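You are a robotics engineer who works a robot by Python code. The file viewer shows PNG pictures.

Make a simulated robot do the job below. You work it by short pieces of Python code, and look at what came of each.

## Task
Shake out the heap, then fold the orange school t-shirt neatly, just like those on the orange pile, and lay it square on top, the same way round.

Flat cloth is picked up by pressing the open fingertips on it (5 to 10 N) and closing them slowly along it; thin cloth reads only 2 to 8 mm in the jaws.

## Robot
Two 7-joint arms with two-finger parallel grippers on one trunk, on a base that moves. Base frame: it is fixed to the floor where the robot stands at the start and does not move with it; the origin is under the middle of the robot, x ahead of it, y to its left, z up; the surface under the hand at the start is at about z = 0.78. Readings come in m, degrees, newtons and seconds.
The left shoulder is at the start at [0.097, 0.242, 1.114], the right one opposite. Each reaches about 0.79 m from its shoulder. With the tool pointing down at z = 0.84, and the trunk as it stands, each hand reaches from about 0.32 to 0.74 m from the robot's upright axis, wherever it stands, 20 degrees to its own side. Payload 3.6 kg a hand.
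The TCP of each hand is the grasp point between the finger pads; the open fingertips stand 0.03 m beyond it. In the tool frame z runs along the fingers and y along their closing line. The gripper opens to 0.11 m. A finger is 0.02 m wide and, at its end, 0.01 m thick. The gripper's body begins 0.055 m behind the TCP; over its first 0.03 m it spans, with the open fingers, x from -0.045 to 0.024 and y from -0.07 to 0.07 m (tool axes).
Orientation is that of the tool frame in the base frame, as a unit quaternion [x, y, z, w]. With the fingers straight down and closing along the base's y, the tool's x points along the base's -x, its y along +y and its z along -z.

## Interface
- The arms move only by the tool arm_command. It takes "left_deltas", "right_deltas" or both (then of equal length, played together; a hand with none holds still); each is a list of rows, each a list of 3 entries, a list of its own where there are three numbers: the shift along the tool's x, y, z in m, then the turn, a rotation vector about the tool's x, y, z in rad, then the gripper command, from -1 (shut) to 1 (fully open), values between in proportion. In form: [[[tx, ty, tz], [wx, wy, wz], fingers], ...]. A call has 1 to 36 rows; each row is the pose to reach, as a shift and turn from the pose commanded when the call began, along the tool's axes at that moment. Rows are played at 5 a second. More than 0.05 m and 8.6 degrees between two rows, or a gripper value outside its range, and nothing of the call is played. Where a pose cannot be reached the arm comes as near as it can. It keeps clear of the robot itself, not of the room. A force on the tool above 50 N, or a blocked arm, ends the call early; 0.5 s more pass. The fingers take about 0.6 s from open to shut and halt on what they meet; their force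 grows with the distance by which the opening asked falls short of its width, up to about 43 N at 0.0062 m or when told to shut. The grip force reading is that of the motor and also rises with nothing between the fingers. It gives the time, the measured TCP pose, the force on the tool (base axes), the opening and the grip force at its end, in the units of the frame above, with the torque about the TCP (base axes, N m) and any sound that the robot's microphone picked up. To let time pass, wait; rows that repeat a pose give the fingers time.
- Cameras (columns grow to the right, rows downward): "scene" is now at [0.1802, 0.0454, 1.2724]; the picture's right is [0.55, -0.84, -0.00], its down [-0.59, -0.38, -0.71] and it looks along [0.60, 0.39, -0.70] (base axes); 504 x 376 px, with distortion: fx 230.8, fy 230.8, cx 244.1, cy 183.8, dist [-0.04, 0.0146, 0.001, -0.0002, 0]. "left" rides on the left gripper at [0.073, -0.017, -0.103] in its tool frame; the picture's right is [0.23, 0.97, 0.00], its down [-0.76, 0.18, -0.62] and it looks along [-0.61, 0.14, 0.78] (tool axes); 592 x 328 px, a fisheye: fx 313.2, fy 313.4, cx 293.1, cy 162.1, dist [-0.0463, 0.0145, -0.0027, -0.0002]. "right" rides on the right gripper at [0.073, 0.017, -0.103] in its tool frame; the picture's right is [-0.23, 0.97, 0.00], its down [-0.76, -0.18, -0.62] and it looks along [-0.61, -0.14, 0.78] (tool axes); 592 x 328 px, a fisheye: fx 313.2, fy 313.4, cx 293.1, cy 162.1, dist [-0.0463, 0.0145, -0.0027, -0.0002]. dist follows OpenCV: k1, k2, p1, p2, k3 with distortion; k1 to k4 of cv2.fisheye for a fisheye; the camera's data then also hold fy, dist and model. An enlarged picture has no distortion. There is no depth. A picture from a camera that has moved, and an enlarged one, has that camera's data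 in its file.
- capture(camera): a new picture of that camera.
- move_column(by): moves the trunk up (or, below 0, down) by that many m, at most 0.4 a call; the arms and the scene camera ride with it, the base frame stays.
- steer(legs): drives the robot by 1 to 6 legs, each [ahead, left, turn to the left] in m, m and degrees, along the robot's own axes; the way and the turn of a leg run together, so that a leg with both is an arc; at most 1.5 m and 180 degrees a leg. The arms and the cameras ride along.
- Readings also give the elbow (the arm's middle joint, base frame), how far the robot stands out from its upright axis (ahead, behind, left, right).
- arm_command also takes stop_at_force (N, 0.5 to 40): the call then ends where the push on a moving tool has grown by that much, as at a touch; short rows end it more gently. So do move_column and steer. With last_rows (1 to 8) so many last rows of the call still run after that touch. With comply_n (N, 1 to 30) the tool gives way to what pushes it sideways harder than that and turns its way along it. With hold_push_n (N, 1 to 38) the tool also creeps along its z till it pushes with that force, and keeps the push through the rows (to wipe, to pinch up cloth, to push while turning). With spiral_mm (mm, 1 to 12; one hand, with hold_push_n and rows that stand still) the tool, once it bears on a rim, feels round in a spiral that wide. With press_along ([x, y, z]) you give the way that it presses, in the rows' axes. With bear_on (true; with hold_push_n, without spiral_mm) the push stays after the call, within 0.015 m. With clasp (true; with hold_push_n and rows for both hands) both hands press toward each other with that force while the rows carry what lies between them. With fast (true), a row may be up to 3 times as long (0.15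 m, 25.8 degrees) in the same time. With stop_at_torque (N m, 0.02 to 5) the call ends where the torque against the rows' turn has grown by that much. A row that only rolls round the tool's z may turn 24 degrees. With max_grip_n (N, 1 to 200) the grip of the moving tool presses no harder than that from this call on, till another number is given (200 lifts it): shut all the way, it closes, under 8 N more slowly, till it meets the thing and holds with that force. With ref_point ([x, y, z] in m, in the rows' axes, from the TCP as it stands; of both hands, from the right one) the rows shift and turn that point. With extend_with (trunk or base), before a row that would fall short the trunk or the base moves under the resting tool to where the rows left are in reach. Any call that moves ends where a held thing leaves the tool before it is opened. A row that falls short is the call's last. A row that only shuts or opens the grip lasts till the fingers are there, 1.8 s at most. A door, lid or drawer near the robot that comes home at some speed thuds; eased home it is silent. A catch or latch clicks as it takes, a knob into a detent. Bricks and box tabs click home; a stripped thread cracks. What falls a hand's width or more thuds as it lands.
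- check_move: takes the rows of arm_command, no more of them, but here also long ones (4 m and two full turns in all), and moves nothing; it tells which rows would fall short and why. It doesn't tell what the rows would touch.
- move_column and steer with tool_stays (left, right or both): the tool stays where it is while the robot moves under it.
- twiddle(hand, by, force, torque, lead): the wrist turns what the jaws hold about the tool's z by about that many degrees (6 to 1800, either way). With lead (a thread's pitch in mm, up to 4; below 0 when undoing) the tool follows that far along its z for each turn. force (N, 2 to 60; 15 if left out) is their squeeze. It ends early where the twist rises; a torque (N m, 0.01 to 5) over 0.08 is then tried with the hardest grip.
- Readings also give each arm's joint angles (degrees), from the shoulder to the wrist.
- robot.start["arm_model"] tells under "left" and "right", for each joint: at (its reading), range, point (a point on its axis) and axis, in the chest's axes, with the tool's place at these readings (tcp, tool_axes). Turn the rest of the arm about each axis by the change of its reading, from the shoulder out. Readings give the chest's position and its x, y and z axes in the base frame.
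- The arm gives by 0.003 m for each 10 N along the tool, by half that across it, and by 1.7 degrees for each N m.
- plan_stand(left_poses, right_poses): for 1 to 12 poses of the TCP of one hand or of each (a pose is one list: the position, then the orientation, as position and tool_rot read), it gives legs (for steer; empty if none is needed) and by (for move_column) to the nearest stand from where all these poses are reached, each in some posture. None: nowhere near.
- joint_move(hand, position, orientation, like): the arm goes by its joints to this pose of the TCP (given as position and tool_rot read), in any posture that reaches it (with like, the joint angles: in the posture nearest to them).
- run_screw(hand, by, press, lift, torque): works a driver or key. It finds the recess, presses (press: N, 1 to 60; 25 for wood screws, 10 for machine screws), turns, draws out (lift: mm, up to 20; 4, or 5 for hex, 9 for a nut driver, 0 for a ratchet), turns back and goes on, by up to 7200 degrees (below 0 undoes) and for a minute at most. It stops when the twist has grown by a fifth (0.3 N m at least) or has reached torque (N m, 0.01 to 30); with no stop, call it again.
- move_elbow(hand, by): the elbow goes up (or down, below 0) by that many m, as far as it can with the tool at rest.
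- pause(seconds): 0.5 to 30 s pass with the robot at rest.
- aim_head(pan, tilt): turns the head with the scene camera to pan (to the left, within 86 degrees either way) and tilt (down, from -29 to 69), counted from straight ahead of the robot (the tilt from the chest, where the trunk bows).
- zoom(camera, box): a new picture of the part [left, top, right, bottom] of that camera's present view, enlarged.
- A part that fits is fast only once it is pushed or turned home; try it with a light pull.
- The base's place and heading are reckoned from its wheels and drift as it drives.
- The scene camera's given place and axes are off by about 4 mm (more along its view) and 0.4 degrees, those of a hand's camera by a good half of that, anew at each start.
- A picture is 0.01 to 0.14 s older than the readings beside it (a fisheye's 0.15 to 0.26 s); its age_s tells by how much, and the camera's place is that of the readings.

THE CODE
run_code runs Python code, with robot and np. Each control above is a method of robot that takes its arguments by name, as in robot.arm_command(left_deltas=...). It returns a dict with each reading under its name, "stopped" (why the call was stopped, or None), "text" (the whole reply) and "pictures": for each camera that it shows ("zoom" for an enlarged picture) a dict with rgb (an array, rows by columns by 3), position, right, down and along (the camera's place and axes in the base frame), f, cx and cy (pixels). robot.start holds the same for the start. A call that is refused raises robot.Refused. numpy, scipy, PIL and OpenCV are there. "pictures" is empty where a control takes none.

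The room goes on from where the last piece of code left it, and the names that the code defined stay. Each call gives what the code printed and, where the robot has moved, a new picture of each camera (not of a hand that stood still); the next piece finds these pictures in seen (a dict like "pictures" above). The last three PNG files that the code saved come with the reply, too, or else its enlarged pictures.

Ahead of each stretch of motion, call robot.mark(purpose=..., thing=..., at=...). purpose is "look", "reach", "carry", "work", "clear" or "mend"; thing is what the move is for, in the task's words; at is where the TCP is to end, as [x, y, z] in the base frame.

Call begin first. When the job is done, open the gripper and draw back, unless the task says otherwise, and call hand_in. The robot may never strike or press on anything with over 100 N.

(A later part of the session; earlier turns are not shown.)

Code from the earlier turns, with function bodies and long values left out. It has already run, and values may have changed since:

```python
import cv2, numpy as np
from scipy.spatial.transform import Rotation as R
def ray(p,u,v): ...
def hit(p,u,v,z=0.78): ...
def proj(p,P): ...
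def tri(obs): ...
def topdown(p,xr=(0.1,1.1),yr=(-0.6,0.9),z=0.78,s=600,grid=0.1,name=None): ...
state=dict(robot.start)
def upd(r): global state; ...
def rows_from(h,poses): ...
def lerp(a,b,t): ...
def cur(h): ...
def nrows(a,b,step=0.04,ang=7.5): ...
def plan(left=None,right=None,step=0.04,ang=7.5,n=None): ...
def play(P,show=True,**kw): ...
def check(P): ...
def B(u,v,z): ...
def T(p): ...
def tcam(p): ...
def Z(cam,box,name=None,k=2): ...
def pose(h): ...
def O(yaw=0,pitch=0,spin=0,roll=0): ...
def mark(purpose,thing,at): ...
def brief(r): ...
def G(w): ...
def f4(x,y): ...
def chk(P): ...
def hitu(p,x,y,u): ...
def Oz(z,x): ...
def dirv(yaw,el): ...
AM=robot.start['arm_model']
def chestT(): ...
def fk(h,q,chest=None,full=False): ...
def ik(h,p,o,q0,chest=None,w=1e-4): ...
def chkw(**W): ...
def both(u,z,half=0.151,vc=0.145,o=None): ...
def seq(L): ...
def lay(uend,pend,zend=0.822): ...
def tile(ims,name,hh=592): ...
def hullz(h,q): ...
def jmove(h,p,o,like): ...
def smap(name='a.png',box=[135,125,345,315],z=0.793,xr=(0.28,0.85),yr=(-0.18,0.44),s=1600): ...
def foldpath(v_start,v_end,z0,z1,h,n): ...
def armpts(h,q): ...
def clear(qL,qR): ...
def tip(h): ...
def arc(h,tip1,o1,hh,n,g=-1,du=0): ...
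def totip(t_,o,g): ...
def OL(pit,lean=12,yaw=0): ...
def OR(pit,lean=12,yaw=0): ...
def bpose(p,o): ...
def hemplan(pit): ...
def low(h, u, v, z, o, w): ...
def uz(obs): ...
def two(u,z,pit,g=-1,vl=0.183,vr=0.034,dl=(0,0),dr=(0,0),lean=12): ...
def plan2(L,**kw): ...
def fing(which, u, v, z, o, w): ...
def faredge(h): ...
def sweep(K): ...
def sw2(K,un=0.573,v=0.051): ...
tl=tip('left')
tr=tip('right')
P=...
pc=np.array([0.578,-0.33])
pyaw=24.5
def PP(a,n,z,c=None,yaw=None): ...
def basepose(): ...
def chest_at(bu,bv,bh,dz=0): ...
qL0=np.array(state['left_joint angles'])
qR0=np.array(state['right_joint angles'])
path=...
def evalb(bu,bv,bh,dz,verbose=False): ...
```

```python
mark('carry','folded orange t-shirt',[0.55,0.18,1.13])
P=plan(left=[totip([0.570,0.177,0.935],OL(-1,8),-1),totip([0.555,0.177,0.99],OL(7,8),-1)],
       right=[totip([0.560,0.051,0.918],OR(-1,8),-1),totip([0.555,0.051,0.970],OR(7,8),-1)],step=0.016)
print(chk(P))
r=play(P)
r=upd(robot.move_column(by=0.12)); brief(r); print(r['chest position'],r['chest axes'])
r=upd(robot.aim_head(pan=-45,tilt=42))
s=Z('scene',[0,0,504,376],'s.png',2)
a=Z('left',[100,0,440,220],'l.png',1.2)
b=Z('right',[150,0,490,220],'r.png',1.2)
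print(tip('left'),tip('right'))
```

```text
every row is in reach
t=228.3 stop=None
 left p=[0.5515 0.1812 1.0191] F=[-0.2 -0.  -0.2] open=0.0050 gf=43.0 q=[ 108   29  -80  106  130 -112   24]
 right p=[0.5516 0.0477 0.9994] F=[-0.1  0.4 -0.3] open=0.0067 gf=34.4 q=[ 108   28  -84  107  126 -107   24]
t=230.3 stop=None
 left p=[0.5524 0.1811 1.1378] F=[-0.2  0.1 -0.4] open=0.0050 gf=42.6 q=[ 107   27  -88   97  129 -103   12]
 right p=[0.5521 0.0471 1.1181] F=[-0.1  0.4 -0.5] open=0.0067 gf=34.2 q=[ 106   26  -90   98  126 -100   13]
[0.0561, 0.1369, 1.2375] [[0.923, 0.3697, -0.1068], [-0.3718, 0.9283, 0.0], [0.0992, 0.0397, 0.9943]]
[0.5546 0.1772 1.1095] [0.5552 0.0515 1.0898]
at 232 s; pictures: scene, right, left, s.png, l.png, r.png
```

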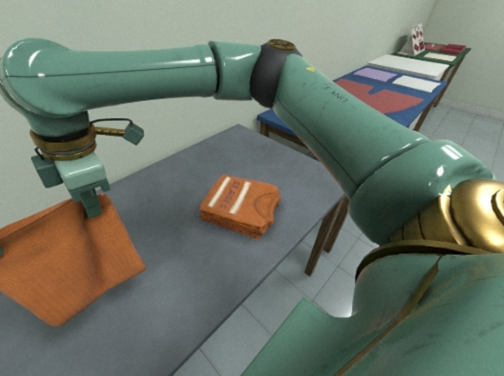

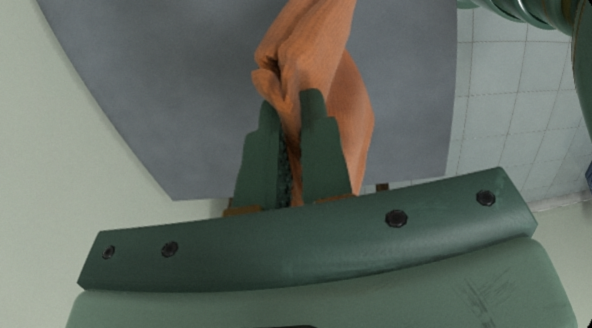

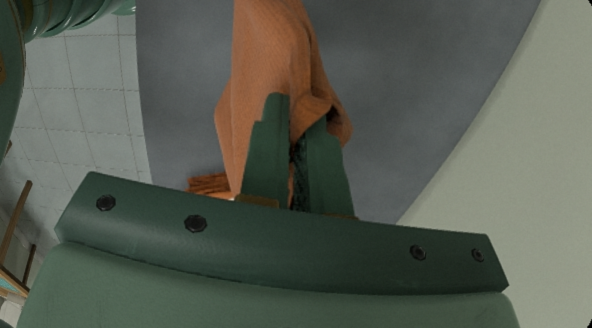

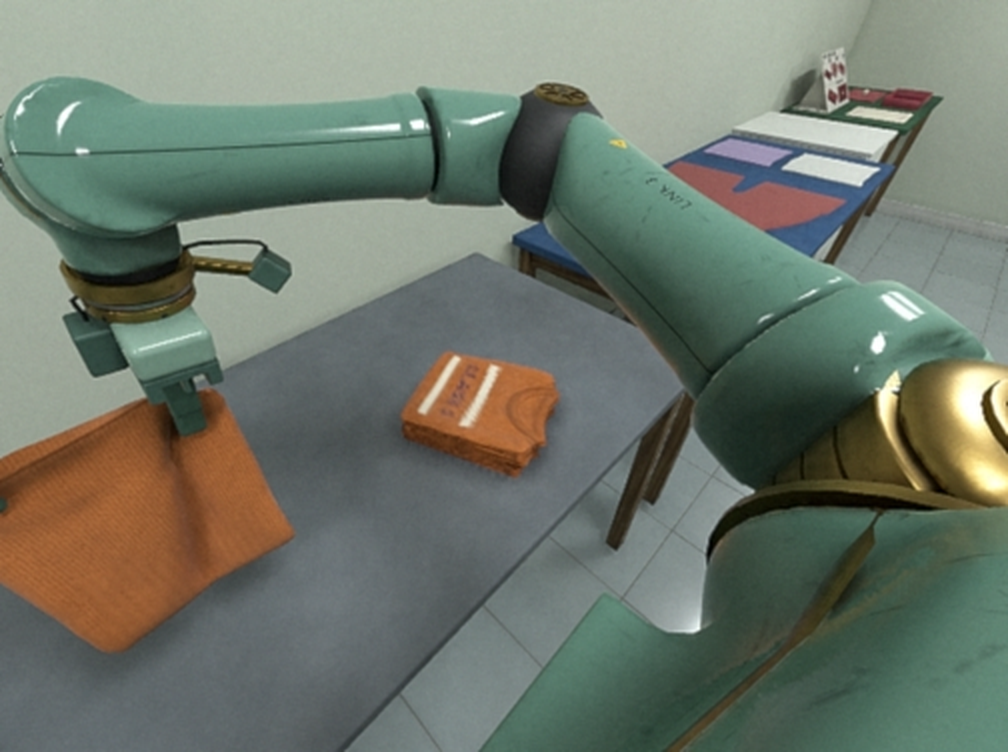

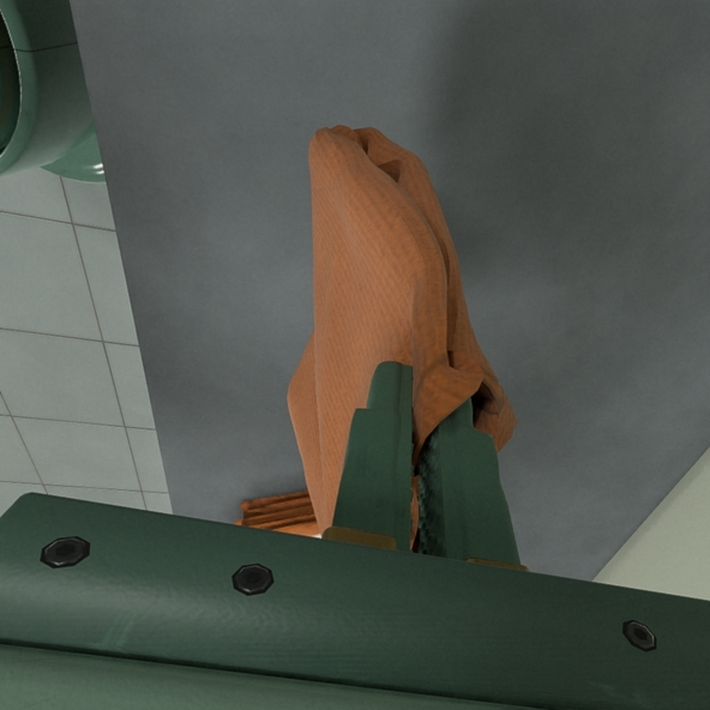

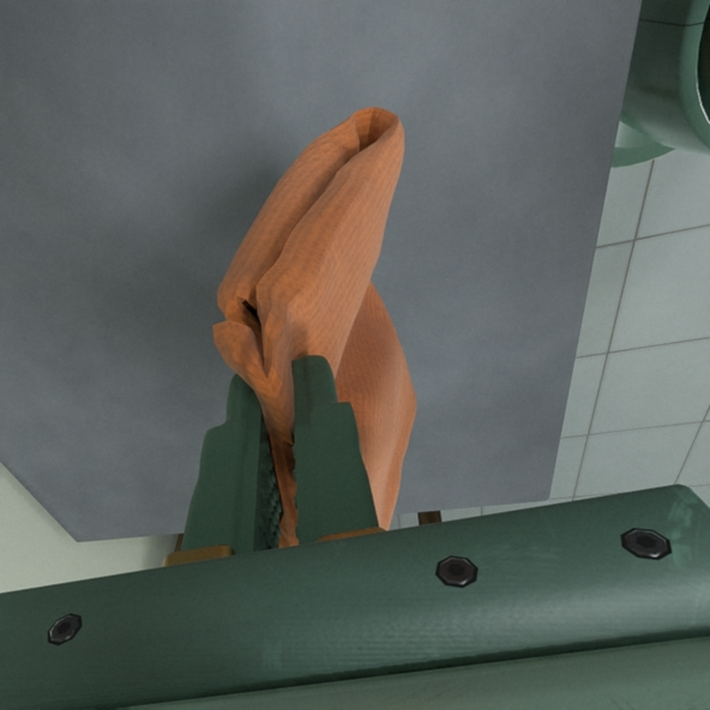

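```python
print('leg foot',hit(s,612/2,545/2,0.0).round(3),'other leg',hit(s,652/2,500/2,0.0).round(3))
qL0=np.array(state['left_joint angles']); qR0=np.array(state['right_joint angles'])
path=[(0.10,1.085,15),(0.10,1.05,18),(0.05,1.02,25),(0.0,0.97,35),(-0.05,0.92,45),(-0.09,0.868,55),(-0.15,0.868,55),(-0.17,0.92,45)]
for d in (0.50,0.53,0.56,0.59):
  for lat,bh in ((0,24.5),(0.04,20),(0.08,15)):
        b_=PP(-d,lat,0); print(d,lat,bh,b_[:2].round(3),evalb(b_[0],b_[1],bh,0))
zp=Z('scene',[185,160,295,250],'p.png',2)
im=topdown(zp,(0.38,0.78),(-0.52,-0.14),0.85,2000,0.05,'pt.png')
```

```text
leg foot [ 0.403 -0.734  0.   ] other leg [ 0.399 -0.974  0.   ]
0.5 0 24.5 [ 0.123 -0.537] (np.float64(0.0), np.float64(1.0))
0.5 0.04 20 [ 0.106 -0.501] (np.float64(0.0011), np.float64(0.0))
0.5 0.08 15 [ 0.09  -0.465] (np.float64(0.0021), np.float64(0.0))
0.53 0 24.5 [ 0.096 -0.55 ] (np.float64(0.0), np.float64(4.3))
0.53 0.04 20 [ 0.079 -0.513] (np.float64(0.0), np.float64(3.6))
0.53 0.08 15 [ 0.063 -0.477] (np.float64(0.0), np.float64(4.0))
0.56 0 24.5 [ 0.068 -0.562] (np.float64(0.0), np.float64(8.2))
0.56 0.04 20 [ 0.052 -0.526] (np.float64(0.0), np.float64(8.0))
0.56 0.08 15 [ 0.035 -0.489] (np.float64(0.0), np.float64(8.9))
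0.59 0 24.5 [ 0.041 -0.575] (np.float64(0.0), np.float64(12.6))
0.59 0.04 20 [ 0.025 -0.538] (np.float64(0.1711), np.float64(0.0))
0.59 0.08 15 [ 0.008 -0.502] (np.float64(0.0168), np.float64(9.1))
at 232 s; pictures: p.png, pt.png
```

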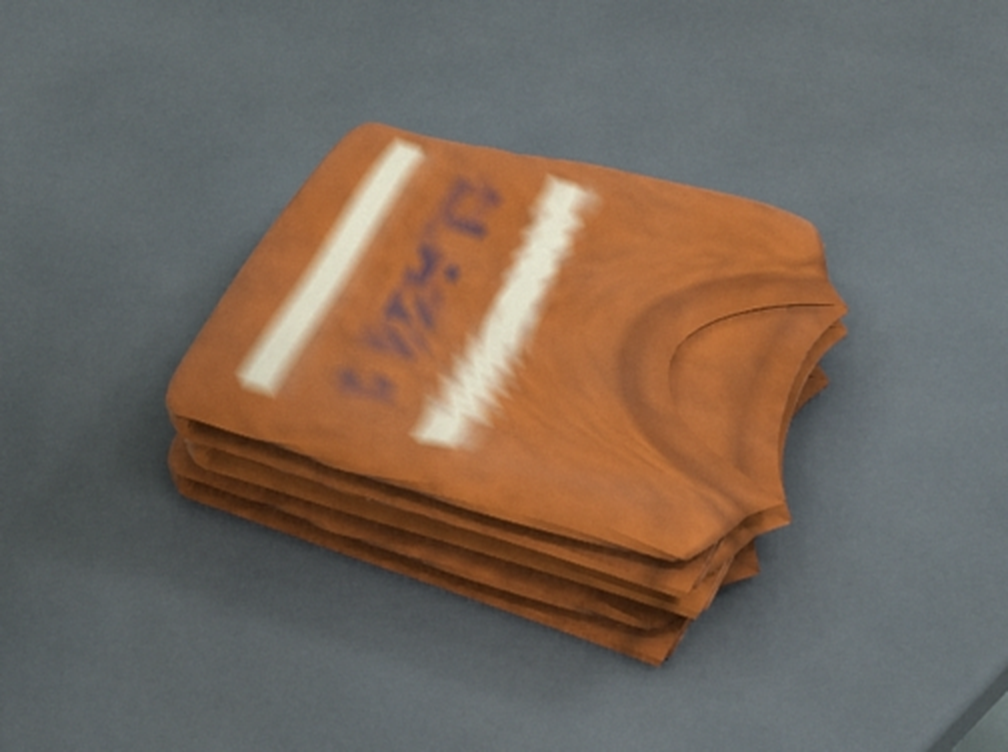

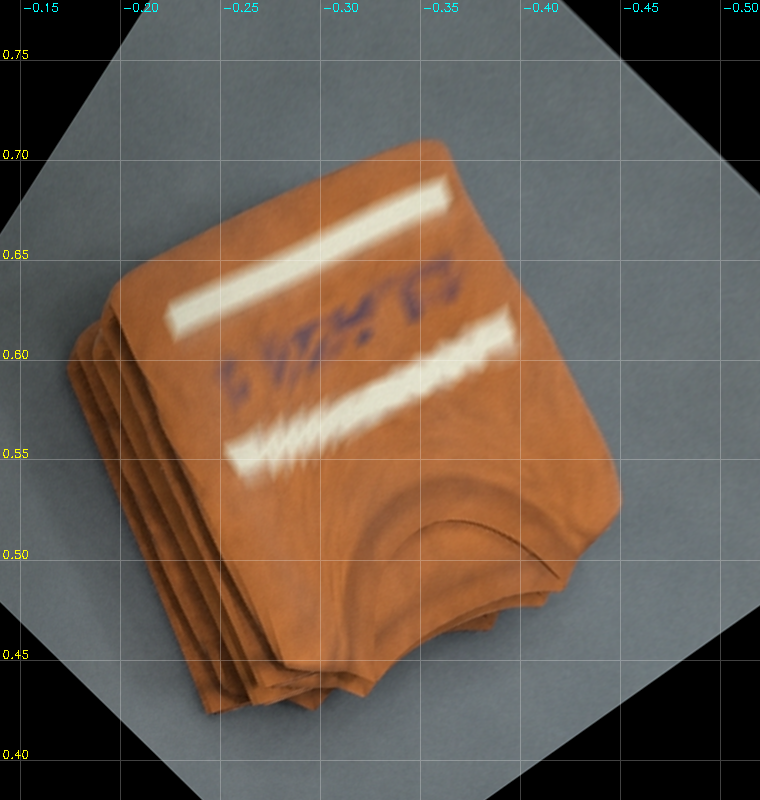

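```python
b_=PP(-0.56,0.04,0); bh=21.0
u0,v0,h0=basepose(); th=np.radians(bh-h0)
D=R.from_euler('z',-np.radians(h0)-th/2).apply([b_[0]-u0,b_[1]-v0,0])/(np.sin(th/2)/(th/2))
print(D)
mark('carry','folded orange t-shirt',PP(-0.07,0.07,1.135))
r=upd(robot.steer(legs=[[float(D[0]),float(D[1]),float(bh-h0)]])); brief(r)
print(basepose(), r['stopped'])
r=upd(robot.aim_head(pan=0,tilt=52))
s=Z('scene',[0,0,504,376],'s.png',2)
print(tip('left'),tip('right'))
```

```text
[-0.132  -0.6214  0.    ]
t=236.5 stop=None
 left p=[ 0.4779 -0.2764  1.139 ] F=[-0.1 -0.2 -0.4] open=0.0049 gf=42.9 q=[ 107   27  -88   97  129 -103   12]
 right p=[ 0.5261 -0.4009  1.1193] F=[-0.1  0.1 -0.4] open=0.0065 gf=33.8 q=[ 106   26  -90   98  126 -100   13]
(np.float64(0.04627509915089591), np.float64(-0.5180970519107156), 21.900000000000002) None
[ 0.4828 -0.2785  1.1095] [ 0.5279 -0.3952  1.0898]
at 238 s; pictures: scene, right, left, s.png
```

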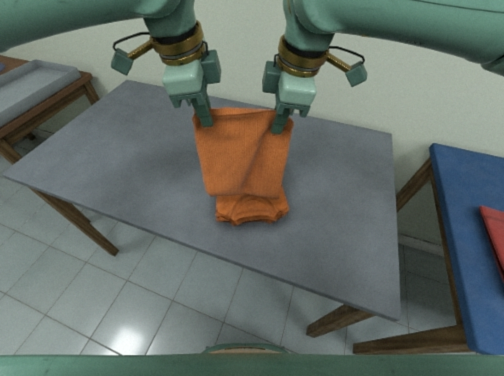

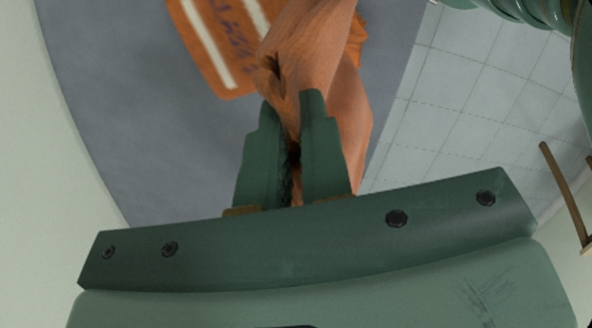

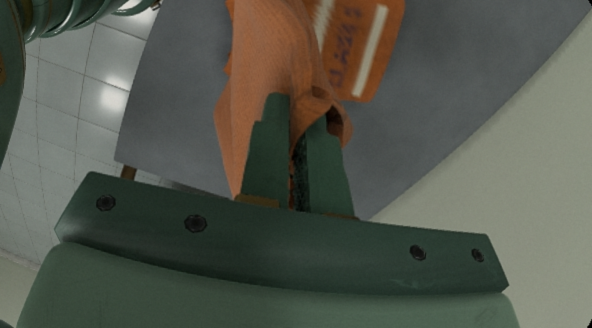

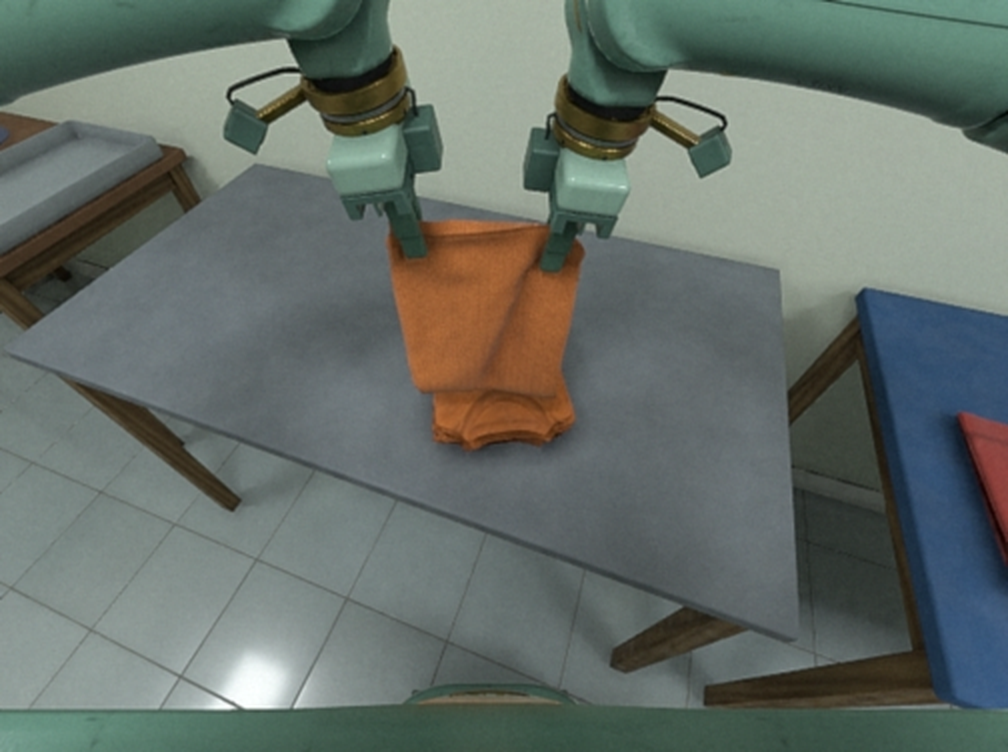

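```python
zs=Z('scene',[185,95,315,235],'s.png',2)
zl=Z('left',[150,-60,430,130],'l.png',1.6) if False else Z('left',[170,0,430,130],'l.png',1.6)
zr=Z('right',[140,0,400,130],'r.png',1.6)
print(zs['rgb'].shape,zl['rgb'].shape,zr['rgb'].shape)
```

```text
(376, 504, 3) (592, 592, 3) (592, 592, 3)
at 243 s; pictures: s.png, l.png, r.png
```

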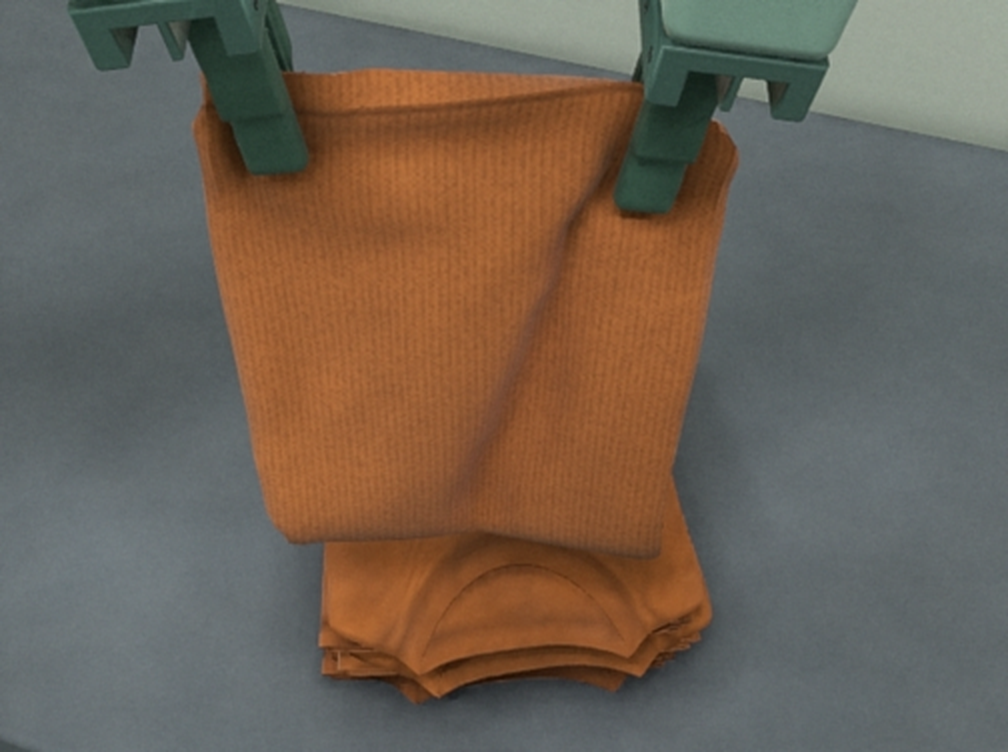

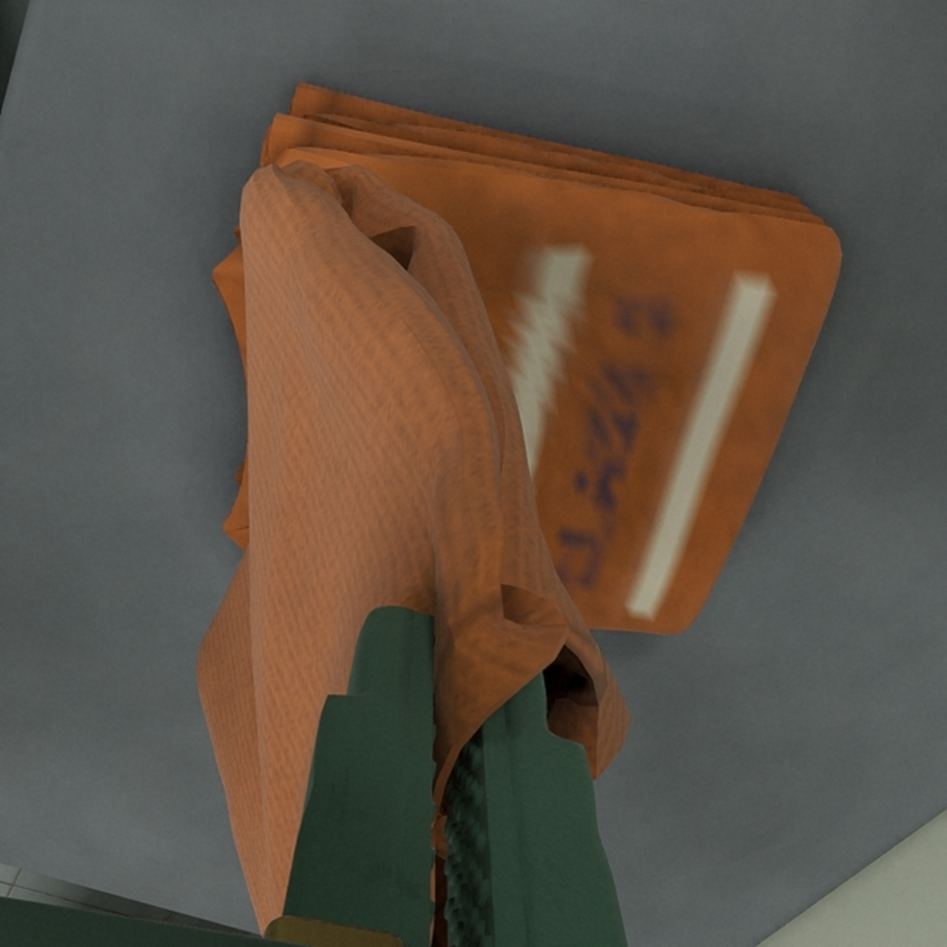

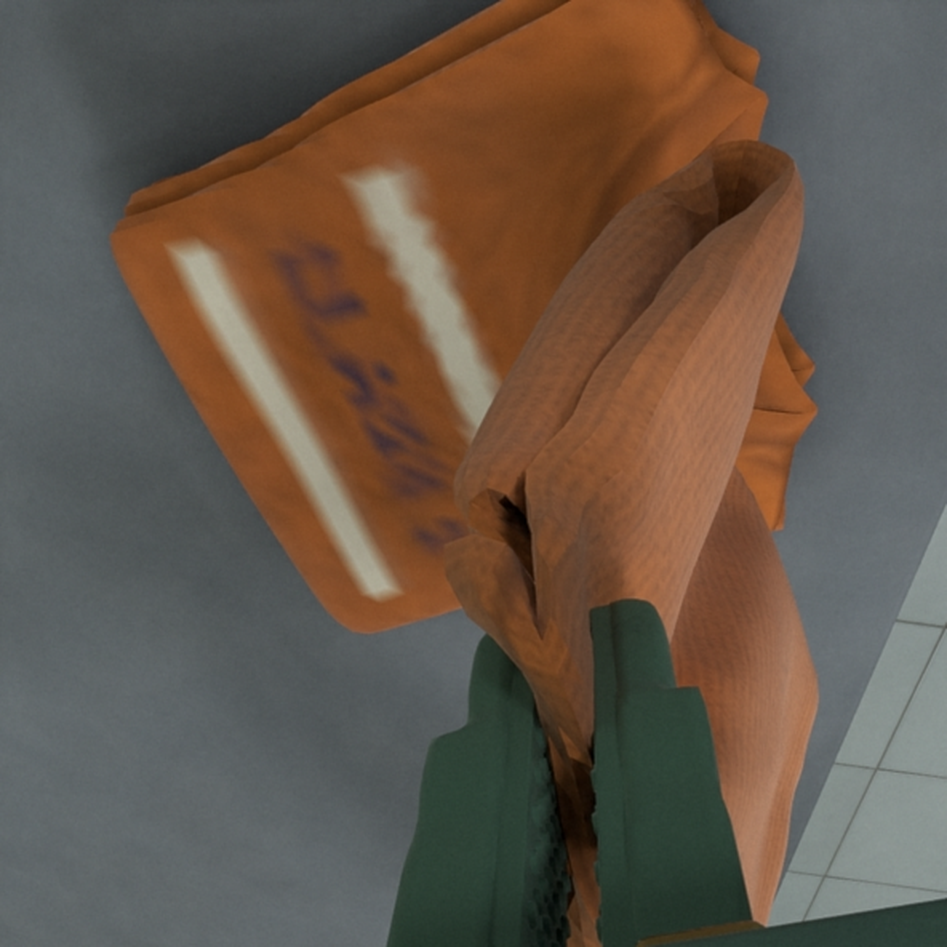

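```python
k=1.6
def t3(L=None,Rr=None,S=None):
    ob=[]
    if L: ob.append((zl,L[0]/k,L[1]/k))
    if Rr: ob.append((zr,Rr[0]/k,Rr[1]/k))
    if S: ob.append((zs,S[0]/2,S[1]/2))
    X,e=tri(ob); return X.round(4),e.round(4)
def toP(X):
    y=np.radians(pyaw); d=np.array(X[:2])-pc
    return np.array([d@[np.cos(y),np.sin(y)],d@[-np.sin(y),np.cos(y)],X[2]]).round(4)
for n,a_ in dict(sFL=((776,281),(375,600),None),sNL=((738,274),(401,592),None),sFR=((652,618),(166,246),None),sNR=((628,610),(205,243),None),
   neckL=((213,272),(818,411),(420,673)),neckR=((223,527),(768,97),(630,657)),pBL=((300,170),None,(290,540)),pBR=(None,(755,150),(655,555))).items():
    X,e=t3(*a_); print(n,X,e,toP(X))
for n,(p_,x,y,z) in dict(fL=(zl,840,240,0.845),fL2=(zl,790,400,0.845),fR=(zl,690,620,0.845),fR_r=(zr,112,235,0.845),fmid_r=(zr,230,455,0.845),fL_r=(zr,335,615,0.845),shL=(zl,285,150,0.84),sideL=(zl,560,178,0.845),sideL2=(zl,810,222,0.845),sideR=(zr,570,0,0.845),sideR2=(zr,330,125,0.845)).items():
    print(n,toP(hit(p_,x/k,y/k,z)))
print(toP(hit(zs,330/2,628/2,0.84)),toP(hit(zs,708/2,605/2,0.84)))
print(toP(tip('left')),toP(tip('right')))
```

```text
sFL [ 0.6217 -0.2236  0.8518] [0.0037 0.0037] [0.0839 0.0787 0.8518]
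sNL [ 0.6093 -0.2297  0.85  ] [0.0028 0.0028] [0.0701 0.0783 0.85  ]
sFR [ 0.6893 -0.3608  0.854 ] [0.0012 0.0012] [ 0.0885 -0.0742  0.854 ]
sNR [ 0.6758 -0.3636  0.8533] [0.0014 0.0014] [ 0.0751 -0.0711  0.8533]
neckL [ 0.4467 -0.3365  0.8358] [0.0015 0.0015 0.0016] [-0.1222  0.0485  0.8358]
neckR [ 0.4937 -0.4305  0.8374] [0.0008 0.0003 0.0006] [-0.1184 -0.0565  0.8374]
pBL [ 0.4505 -0.2722  0.9156] [0.0021 0.0021] [-0.0921  0.1055  0.9156]
pBR [ 0.5018 -0.4317  0.9171] [0.0004 0.0004] [-0.1115 -0.0609  0.9171]
fL [0.1099 0.0929 0.845 ]
fL2 [0.1172 0.0333 0.845 ]
fR [ 0.1145 -0.0799  0.845 ]
fR_r [ 0.1094 -0.0811  0.845 ]
fmid_r [0.1125 0.0018 0.845 ]
fL_r [0.1063 0.0851 0.845 ]
shL [-0.0962  0.0905  0.84  ]
sideL [-0.001   0.0972  0.845 ]
sideL2 [0.0956 0.0969 0.845 ]
sideR [-0.066  -0.0961  0.845 ]
sideR2 [ 0.0178 -0.0885  0.845 ]
[-0.096   0.0955  0.84  ] [-0.092  -0.1002  0.84  ]
[-0.0652  0.0864  1.1095] [-0.0726 -0.0386  1.0898]
at 243 s; pictures: none, as the robot has not moved
```

```python
pc=PP(0,0.001,0)[:2]; pyaw=26.3
nL,nR=0.067,-0.064
def HP(a,z,pit,da=0,dz=-0.02,g=-1,lean=8,nl=None,nr=None):
    return totip(PP(a,nL if nl is None else nl,z),OL(pit,lean,pyaw),g),totip(PP(a+da,nR if nr is None else nr,z+dz),OR(pit,lean,pyaw),g)
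def PL(L,**kw): return plan(left=[x[0] for x in L],right=[x[1] for x in L],**kw)
full=[HP(0.05,1.10,14),HP(0.115,1.08,20),HP(0.122,1.055,22),HP(0.10,1.025,26,0.002,-0.019),HP(0.05,0.985,35,0.009,-0.017),HP(-0.01,0.94,45,0.015,-0.012),HP(-0.06,0.895,55,0.019,-0.005),HP(-0.081,0.865,60,0.02,0),HP(-0.15,0.86,60,0.02,0)]
print(chkw(left=[x[0] for x in full],right=[x[1] for x in full]))
```

```text
every row is in reach
at 247 s; pictures: scene
```

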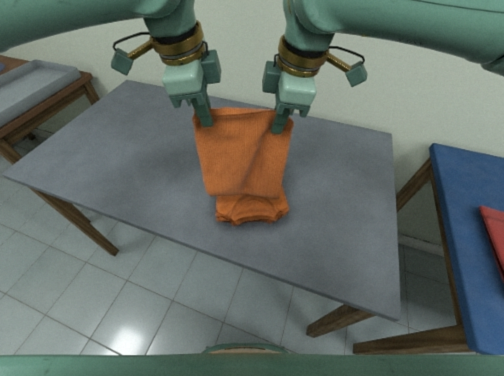

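```python
mark('carry','folded orange t-shirt',PP(0.105,nL,1.085))
P=PL([HP(-0.05,1.108,8,-0.005,nl=0.083,nr=-0.044),HP(0.04,1.097,15,nl=0.072,nr=-0.058),HP(0.095,1.078,20),HP(0.112,1.066,22),HP(0.115,1.060,22)],step=0.022)
print(len(P['left']))
r=play(P)
zs=Z('scene',[190,100,310,230],'s.png',2)
zl=Z('left',[170,0,430,130],'l.png',1.6)
zr=Z('right',[160,0,420,130],'r.png',1.6)
print(toP(tip('left')),toP(tip('right')))
```

```text
11
t=249.7 stop=None
 left p=[ 0.6391 -0.2192  1.0873] F=[ 0.2 -1.1 -0.4] open=0.0049 gf=43.2 q=[ 96  11 -85  58 102 -89 -13]
 right p=[ 0.7013 -0.3439  1.0675] F=[-0.4  0.8 -0.2] open=0.0063 gf=33.6 q=[ 93  12 -82  54 101 -86 -29]
[0.1148 0.0671 1.0597] [ 0.1155 -0.064   1.0399]
at 251 s; pictures: scene, right, left, s.png, l.png, r.png
```

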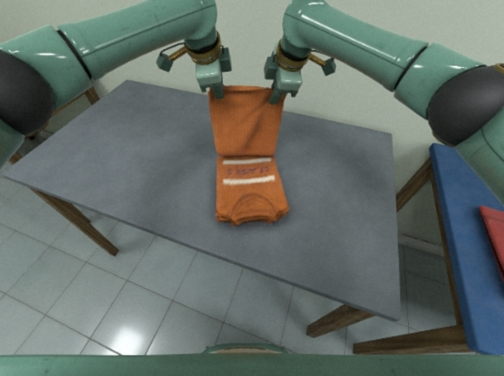

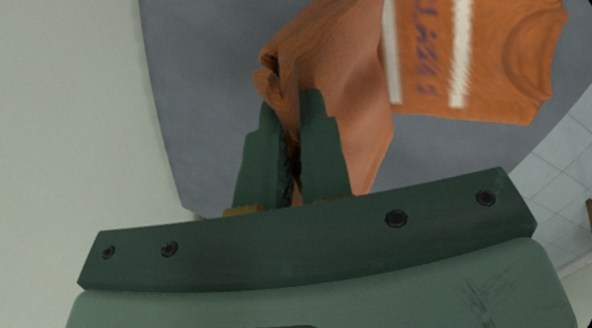

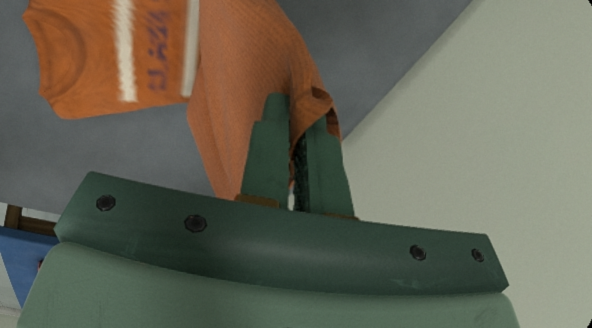

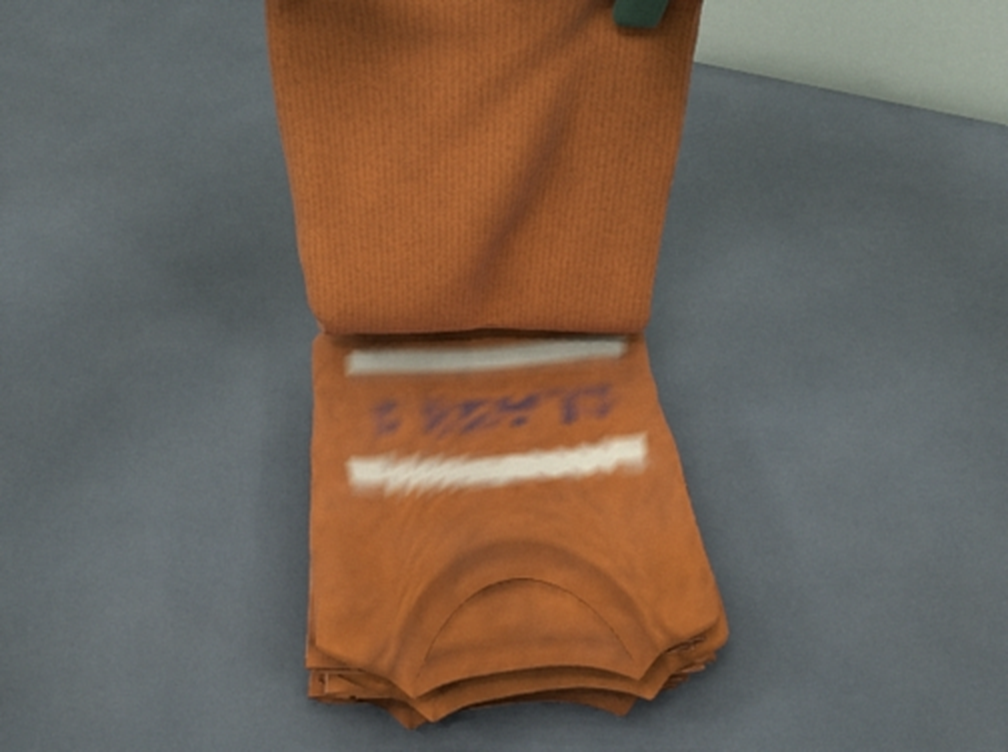

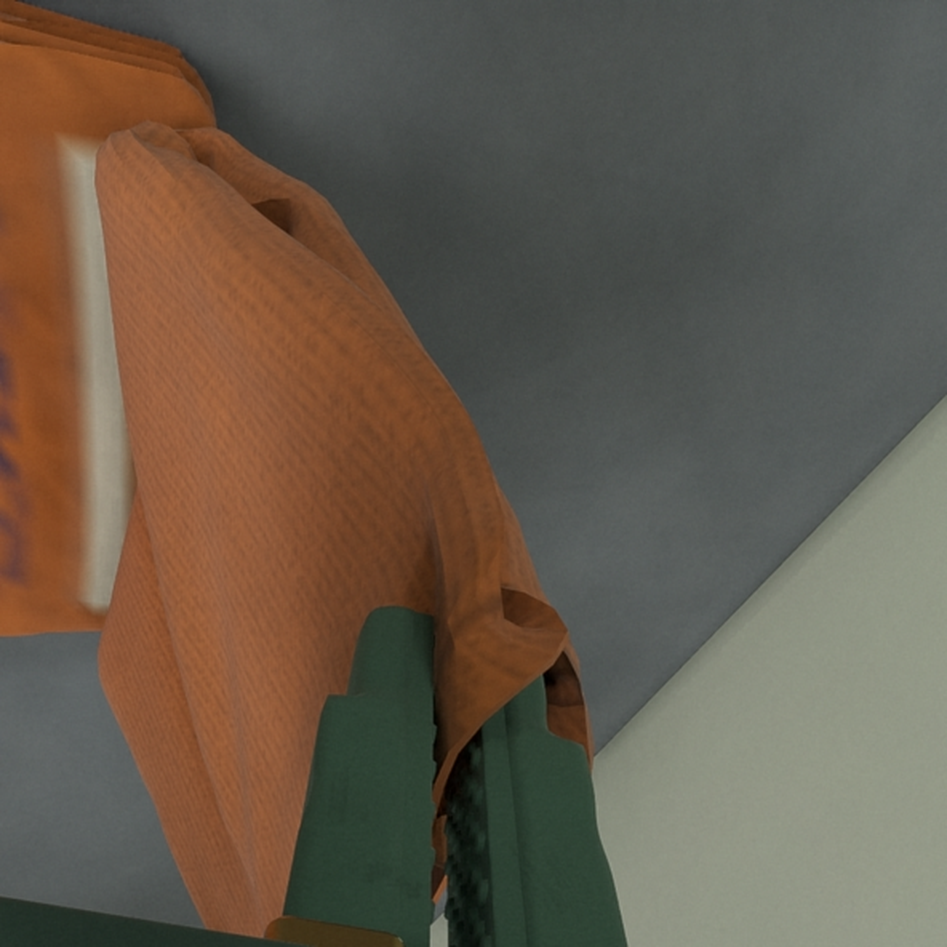

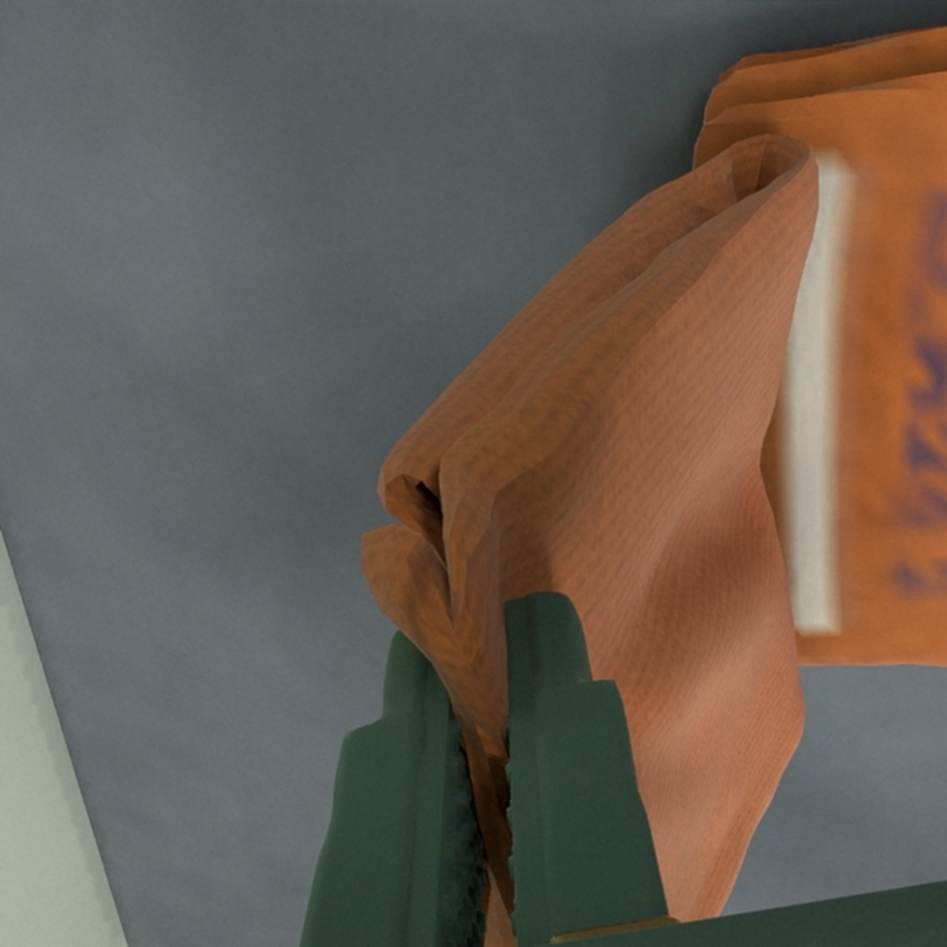

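```python
for n,a_ in dict(pBL=((150,125),None,(325,330)),pBR=(None,(775,140),(640,330))).items():
    X,e=t3(*a_); print(n,e,toP(X))
mark('carry','folded orange t-shirt',PP(-0.10,nL,0.885))
P=PL([HP(0.122,1.050,23),HP(0.118,1.041,24),HP(0.085,1.028,28,0.002,-0.020),HP(0.045,1.005,34,0.007,-0.019),HP(0.005,0.975,41,0.012,-0.016)],step=0.014)
r=play(P)
zs=Z('scene',[190,100,310,230],'s.png',2)
zl=Z('left',[170,0,450,150],'l.png',1.6)
zr=Z('right',[140,0,420,150],'r.png',1.6)
print(toP(tip('left')),toP(tip('right')))
```

```text
pBL [0.0018 0.0018] [0.0969 0.0873 0.8616]
pBR [0.0036 0.0036] [ 0.0987 -0.0848  0.847 ]
t=253.8 stop=None
 left p=[ 0.5333 -0.2718  0.9975] F=[ 0.3 -0.8  0.2] open=0.0049 gf=43.0 q=[ 88  25 -98 106  63 -87  29]
 right p=[ 0.6058 -0.3917  0.9813] F=[-0.2  0.5 -0.4] open=0.0061 gf=32.3 q=[ 81  32 -91 103  58 -74   6]
[0.0053 0.0668 0.9752] [ 0.017  -0.0644  0.9589]
at 254 s; pictures: scene, right, left, s.png, l.png, r.png
```

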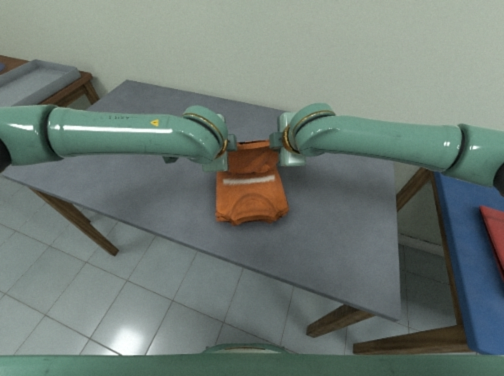

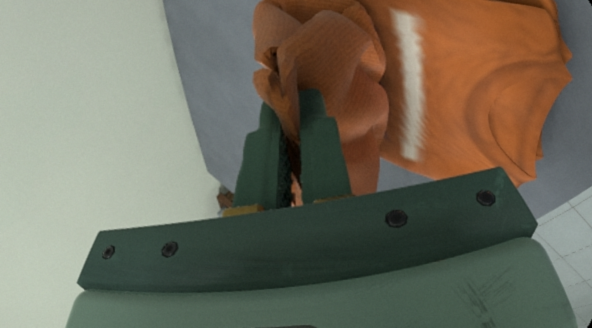

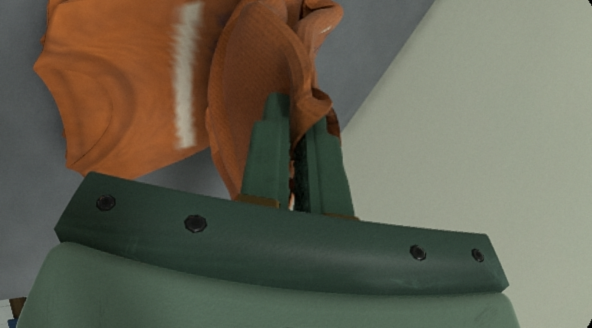

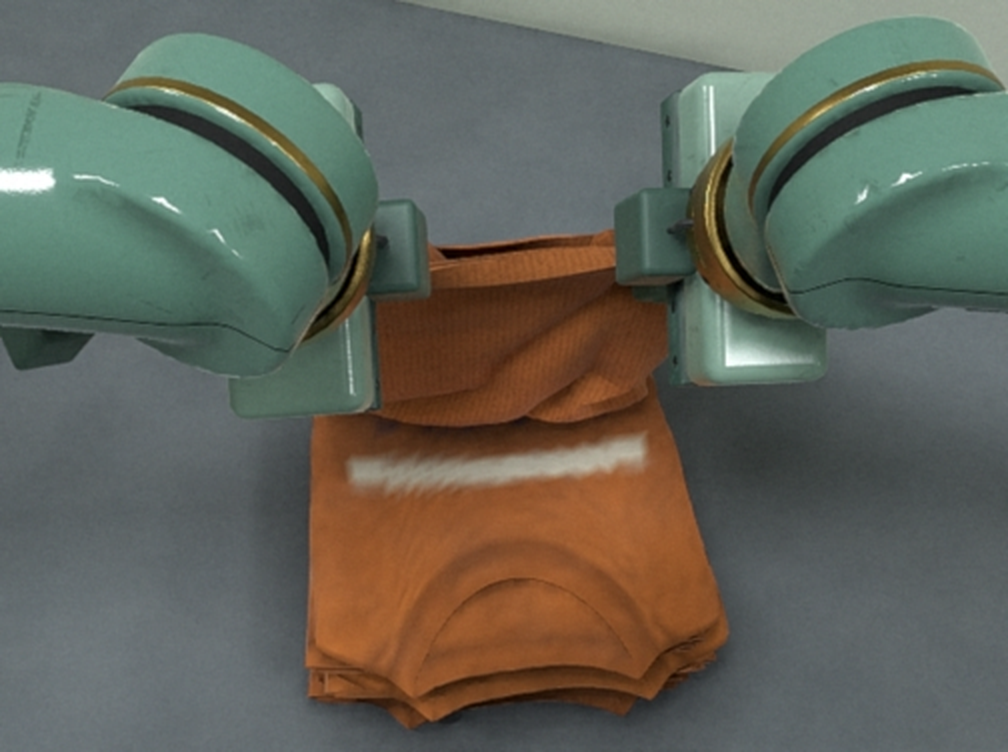

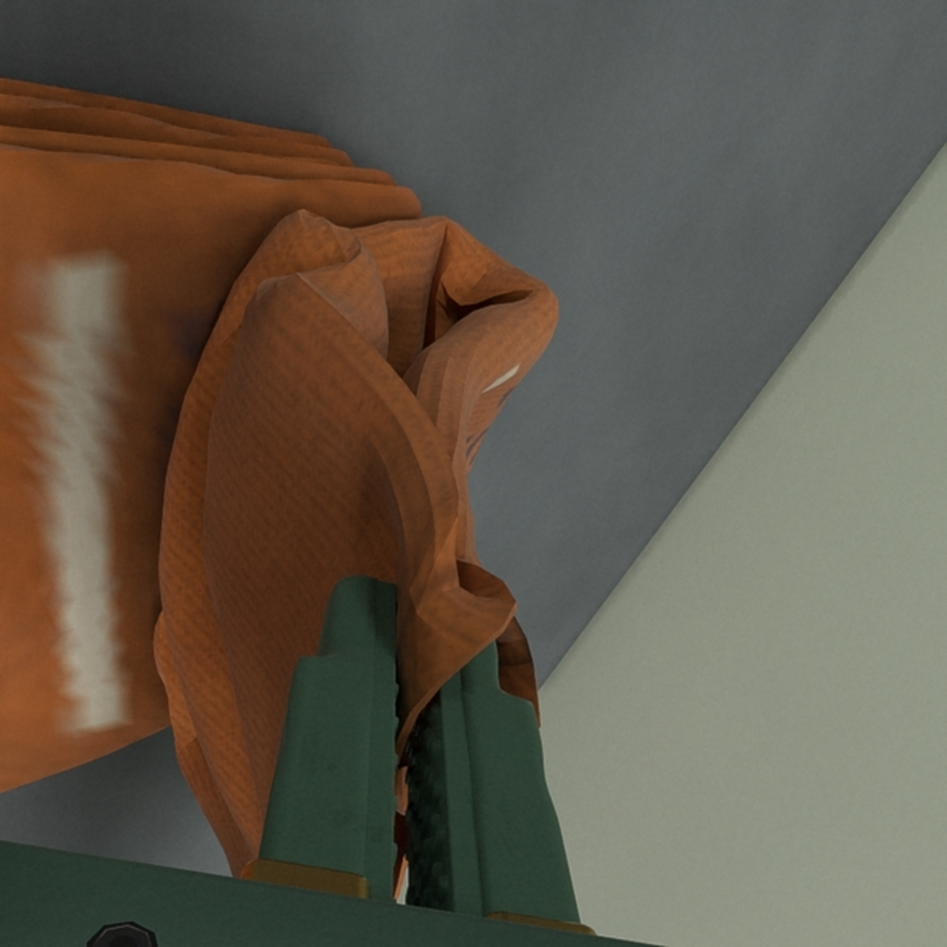

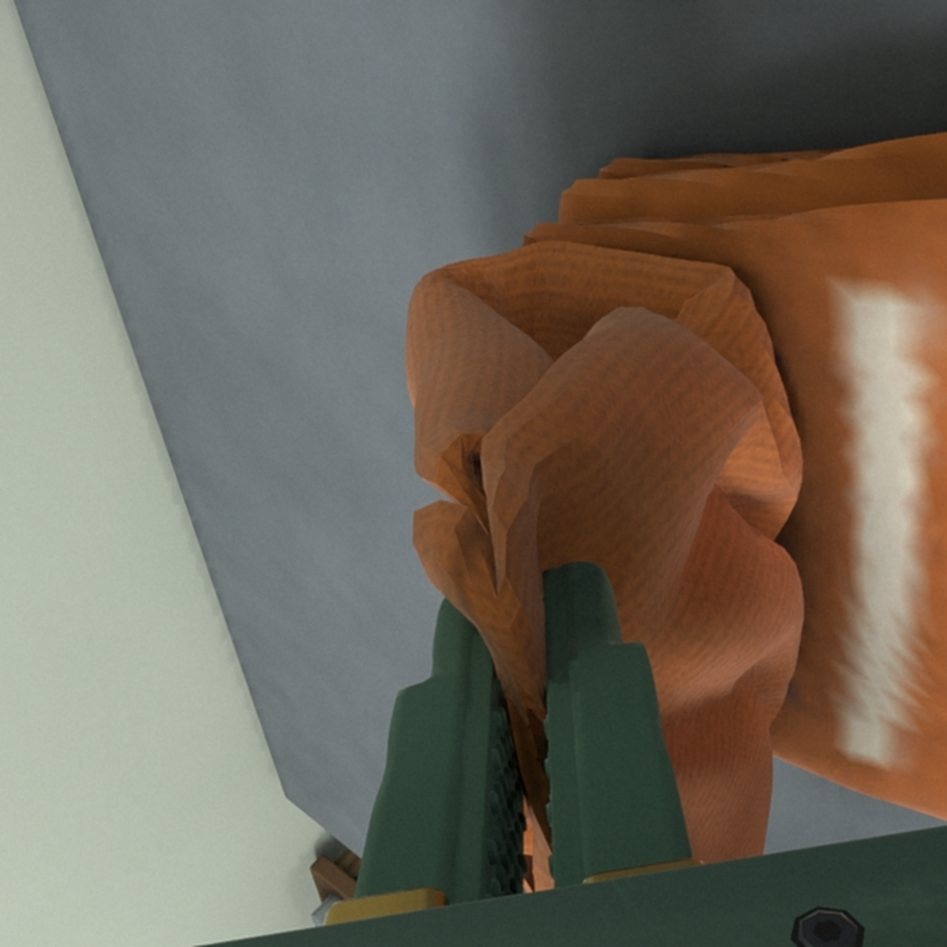

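```python
P=PL([HP(-0.03,0.972,44,0.015,-0.013),HP(-0.058,0.95,49,0.017,-0.010)],step=0.011)
r=play(P)
zs=Z('scene',[190,100,310,230],'s.png',2)
zl=Z('left',[170,0,450,150],'l.png',1.6)
zr=Z('right',[140,0,420,150],'r.png',1.6)
print(toP(tip('left')),toP(tip('right')))
```

```text
t=256.2 stop=None
 left p=[ 0.4741 -0.3013  0.9698] F=[ 0.7 -1.2  0. ] open=0.0049 gf=43.1 q=[  82   24 -104  118   51 -102   48]
 right p=[ 0.5509 -0.4186  0.9595] F=[-0.3  0.6 -0.5] open=0.0061 gf=32.1 q=[ 73  37 -94 118  39 -81  20]
[-0.058   0.0666  0.9504] [-0.0411 -0.0642  0.9401]
at 256 s; pictures: scene, right, left, s.png, l.png, r.png
```

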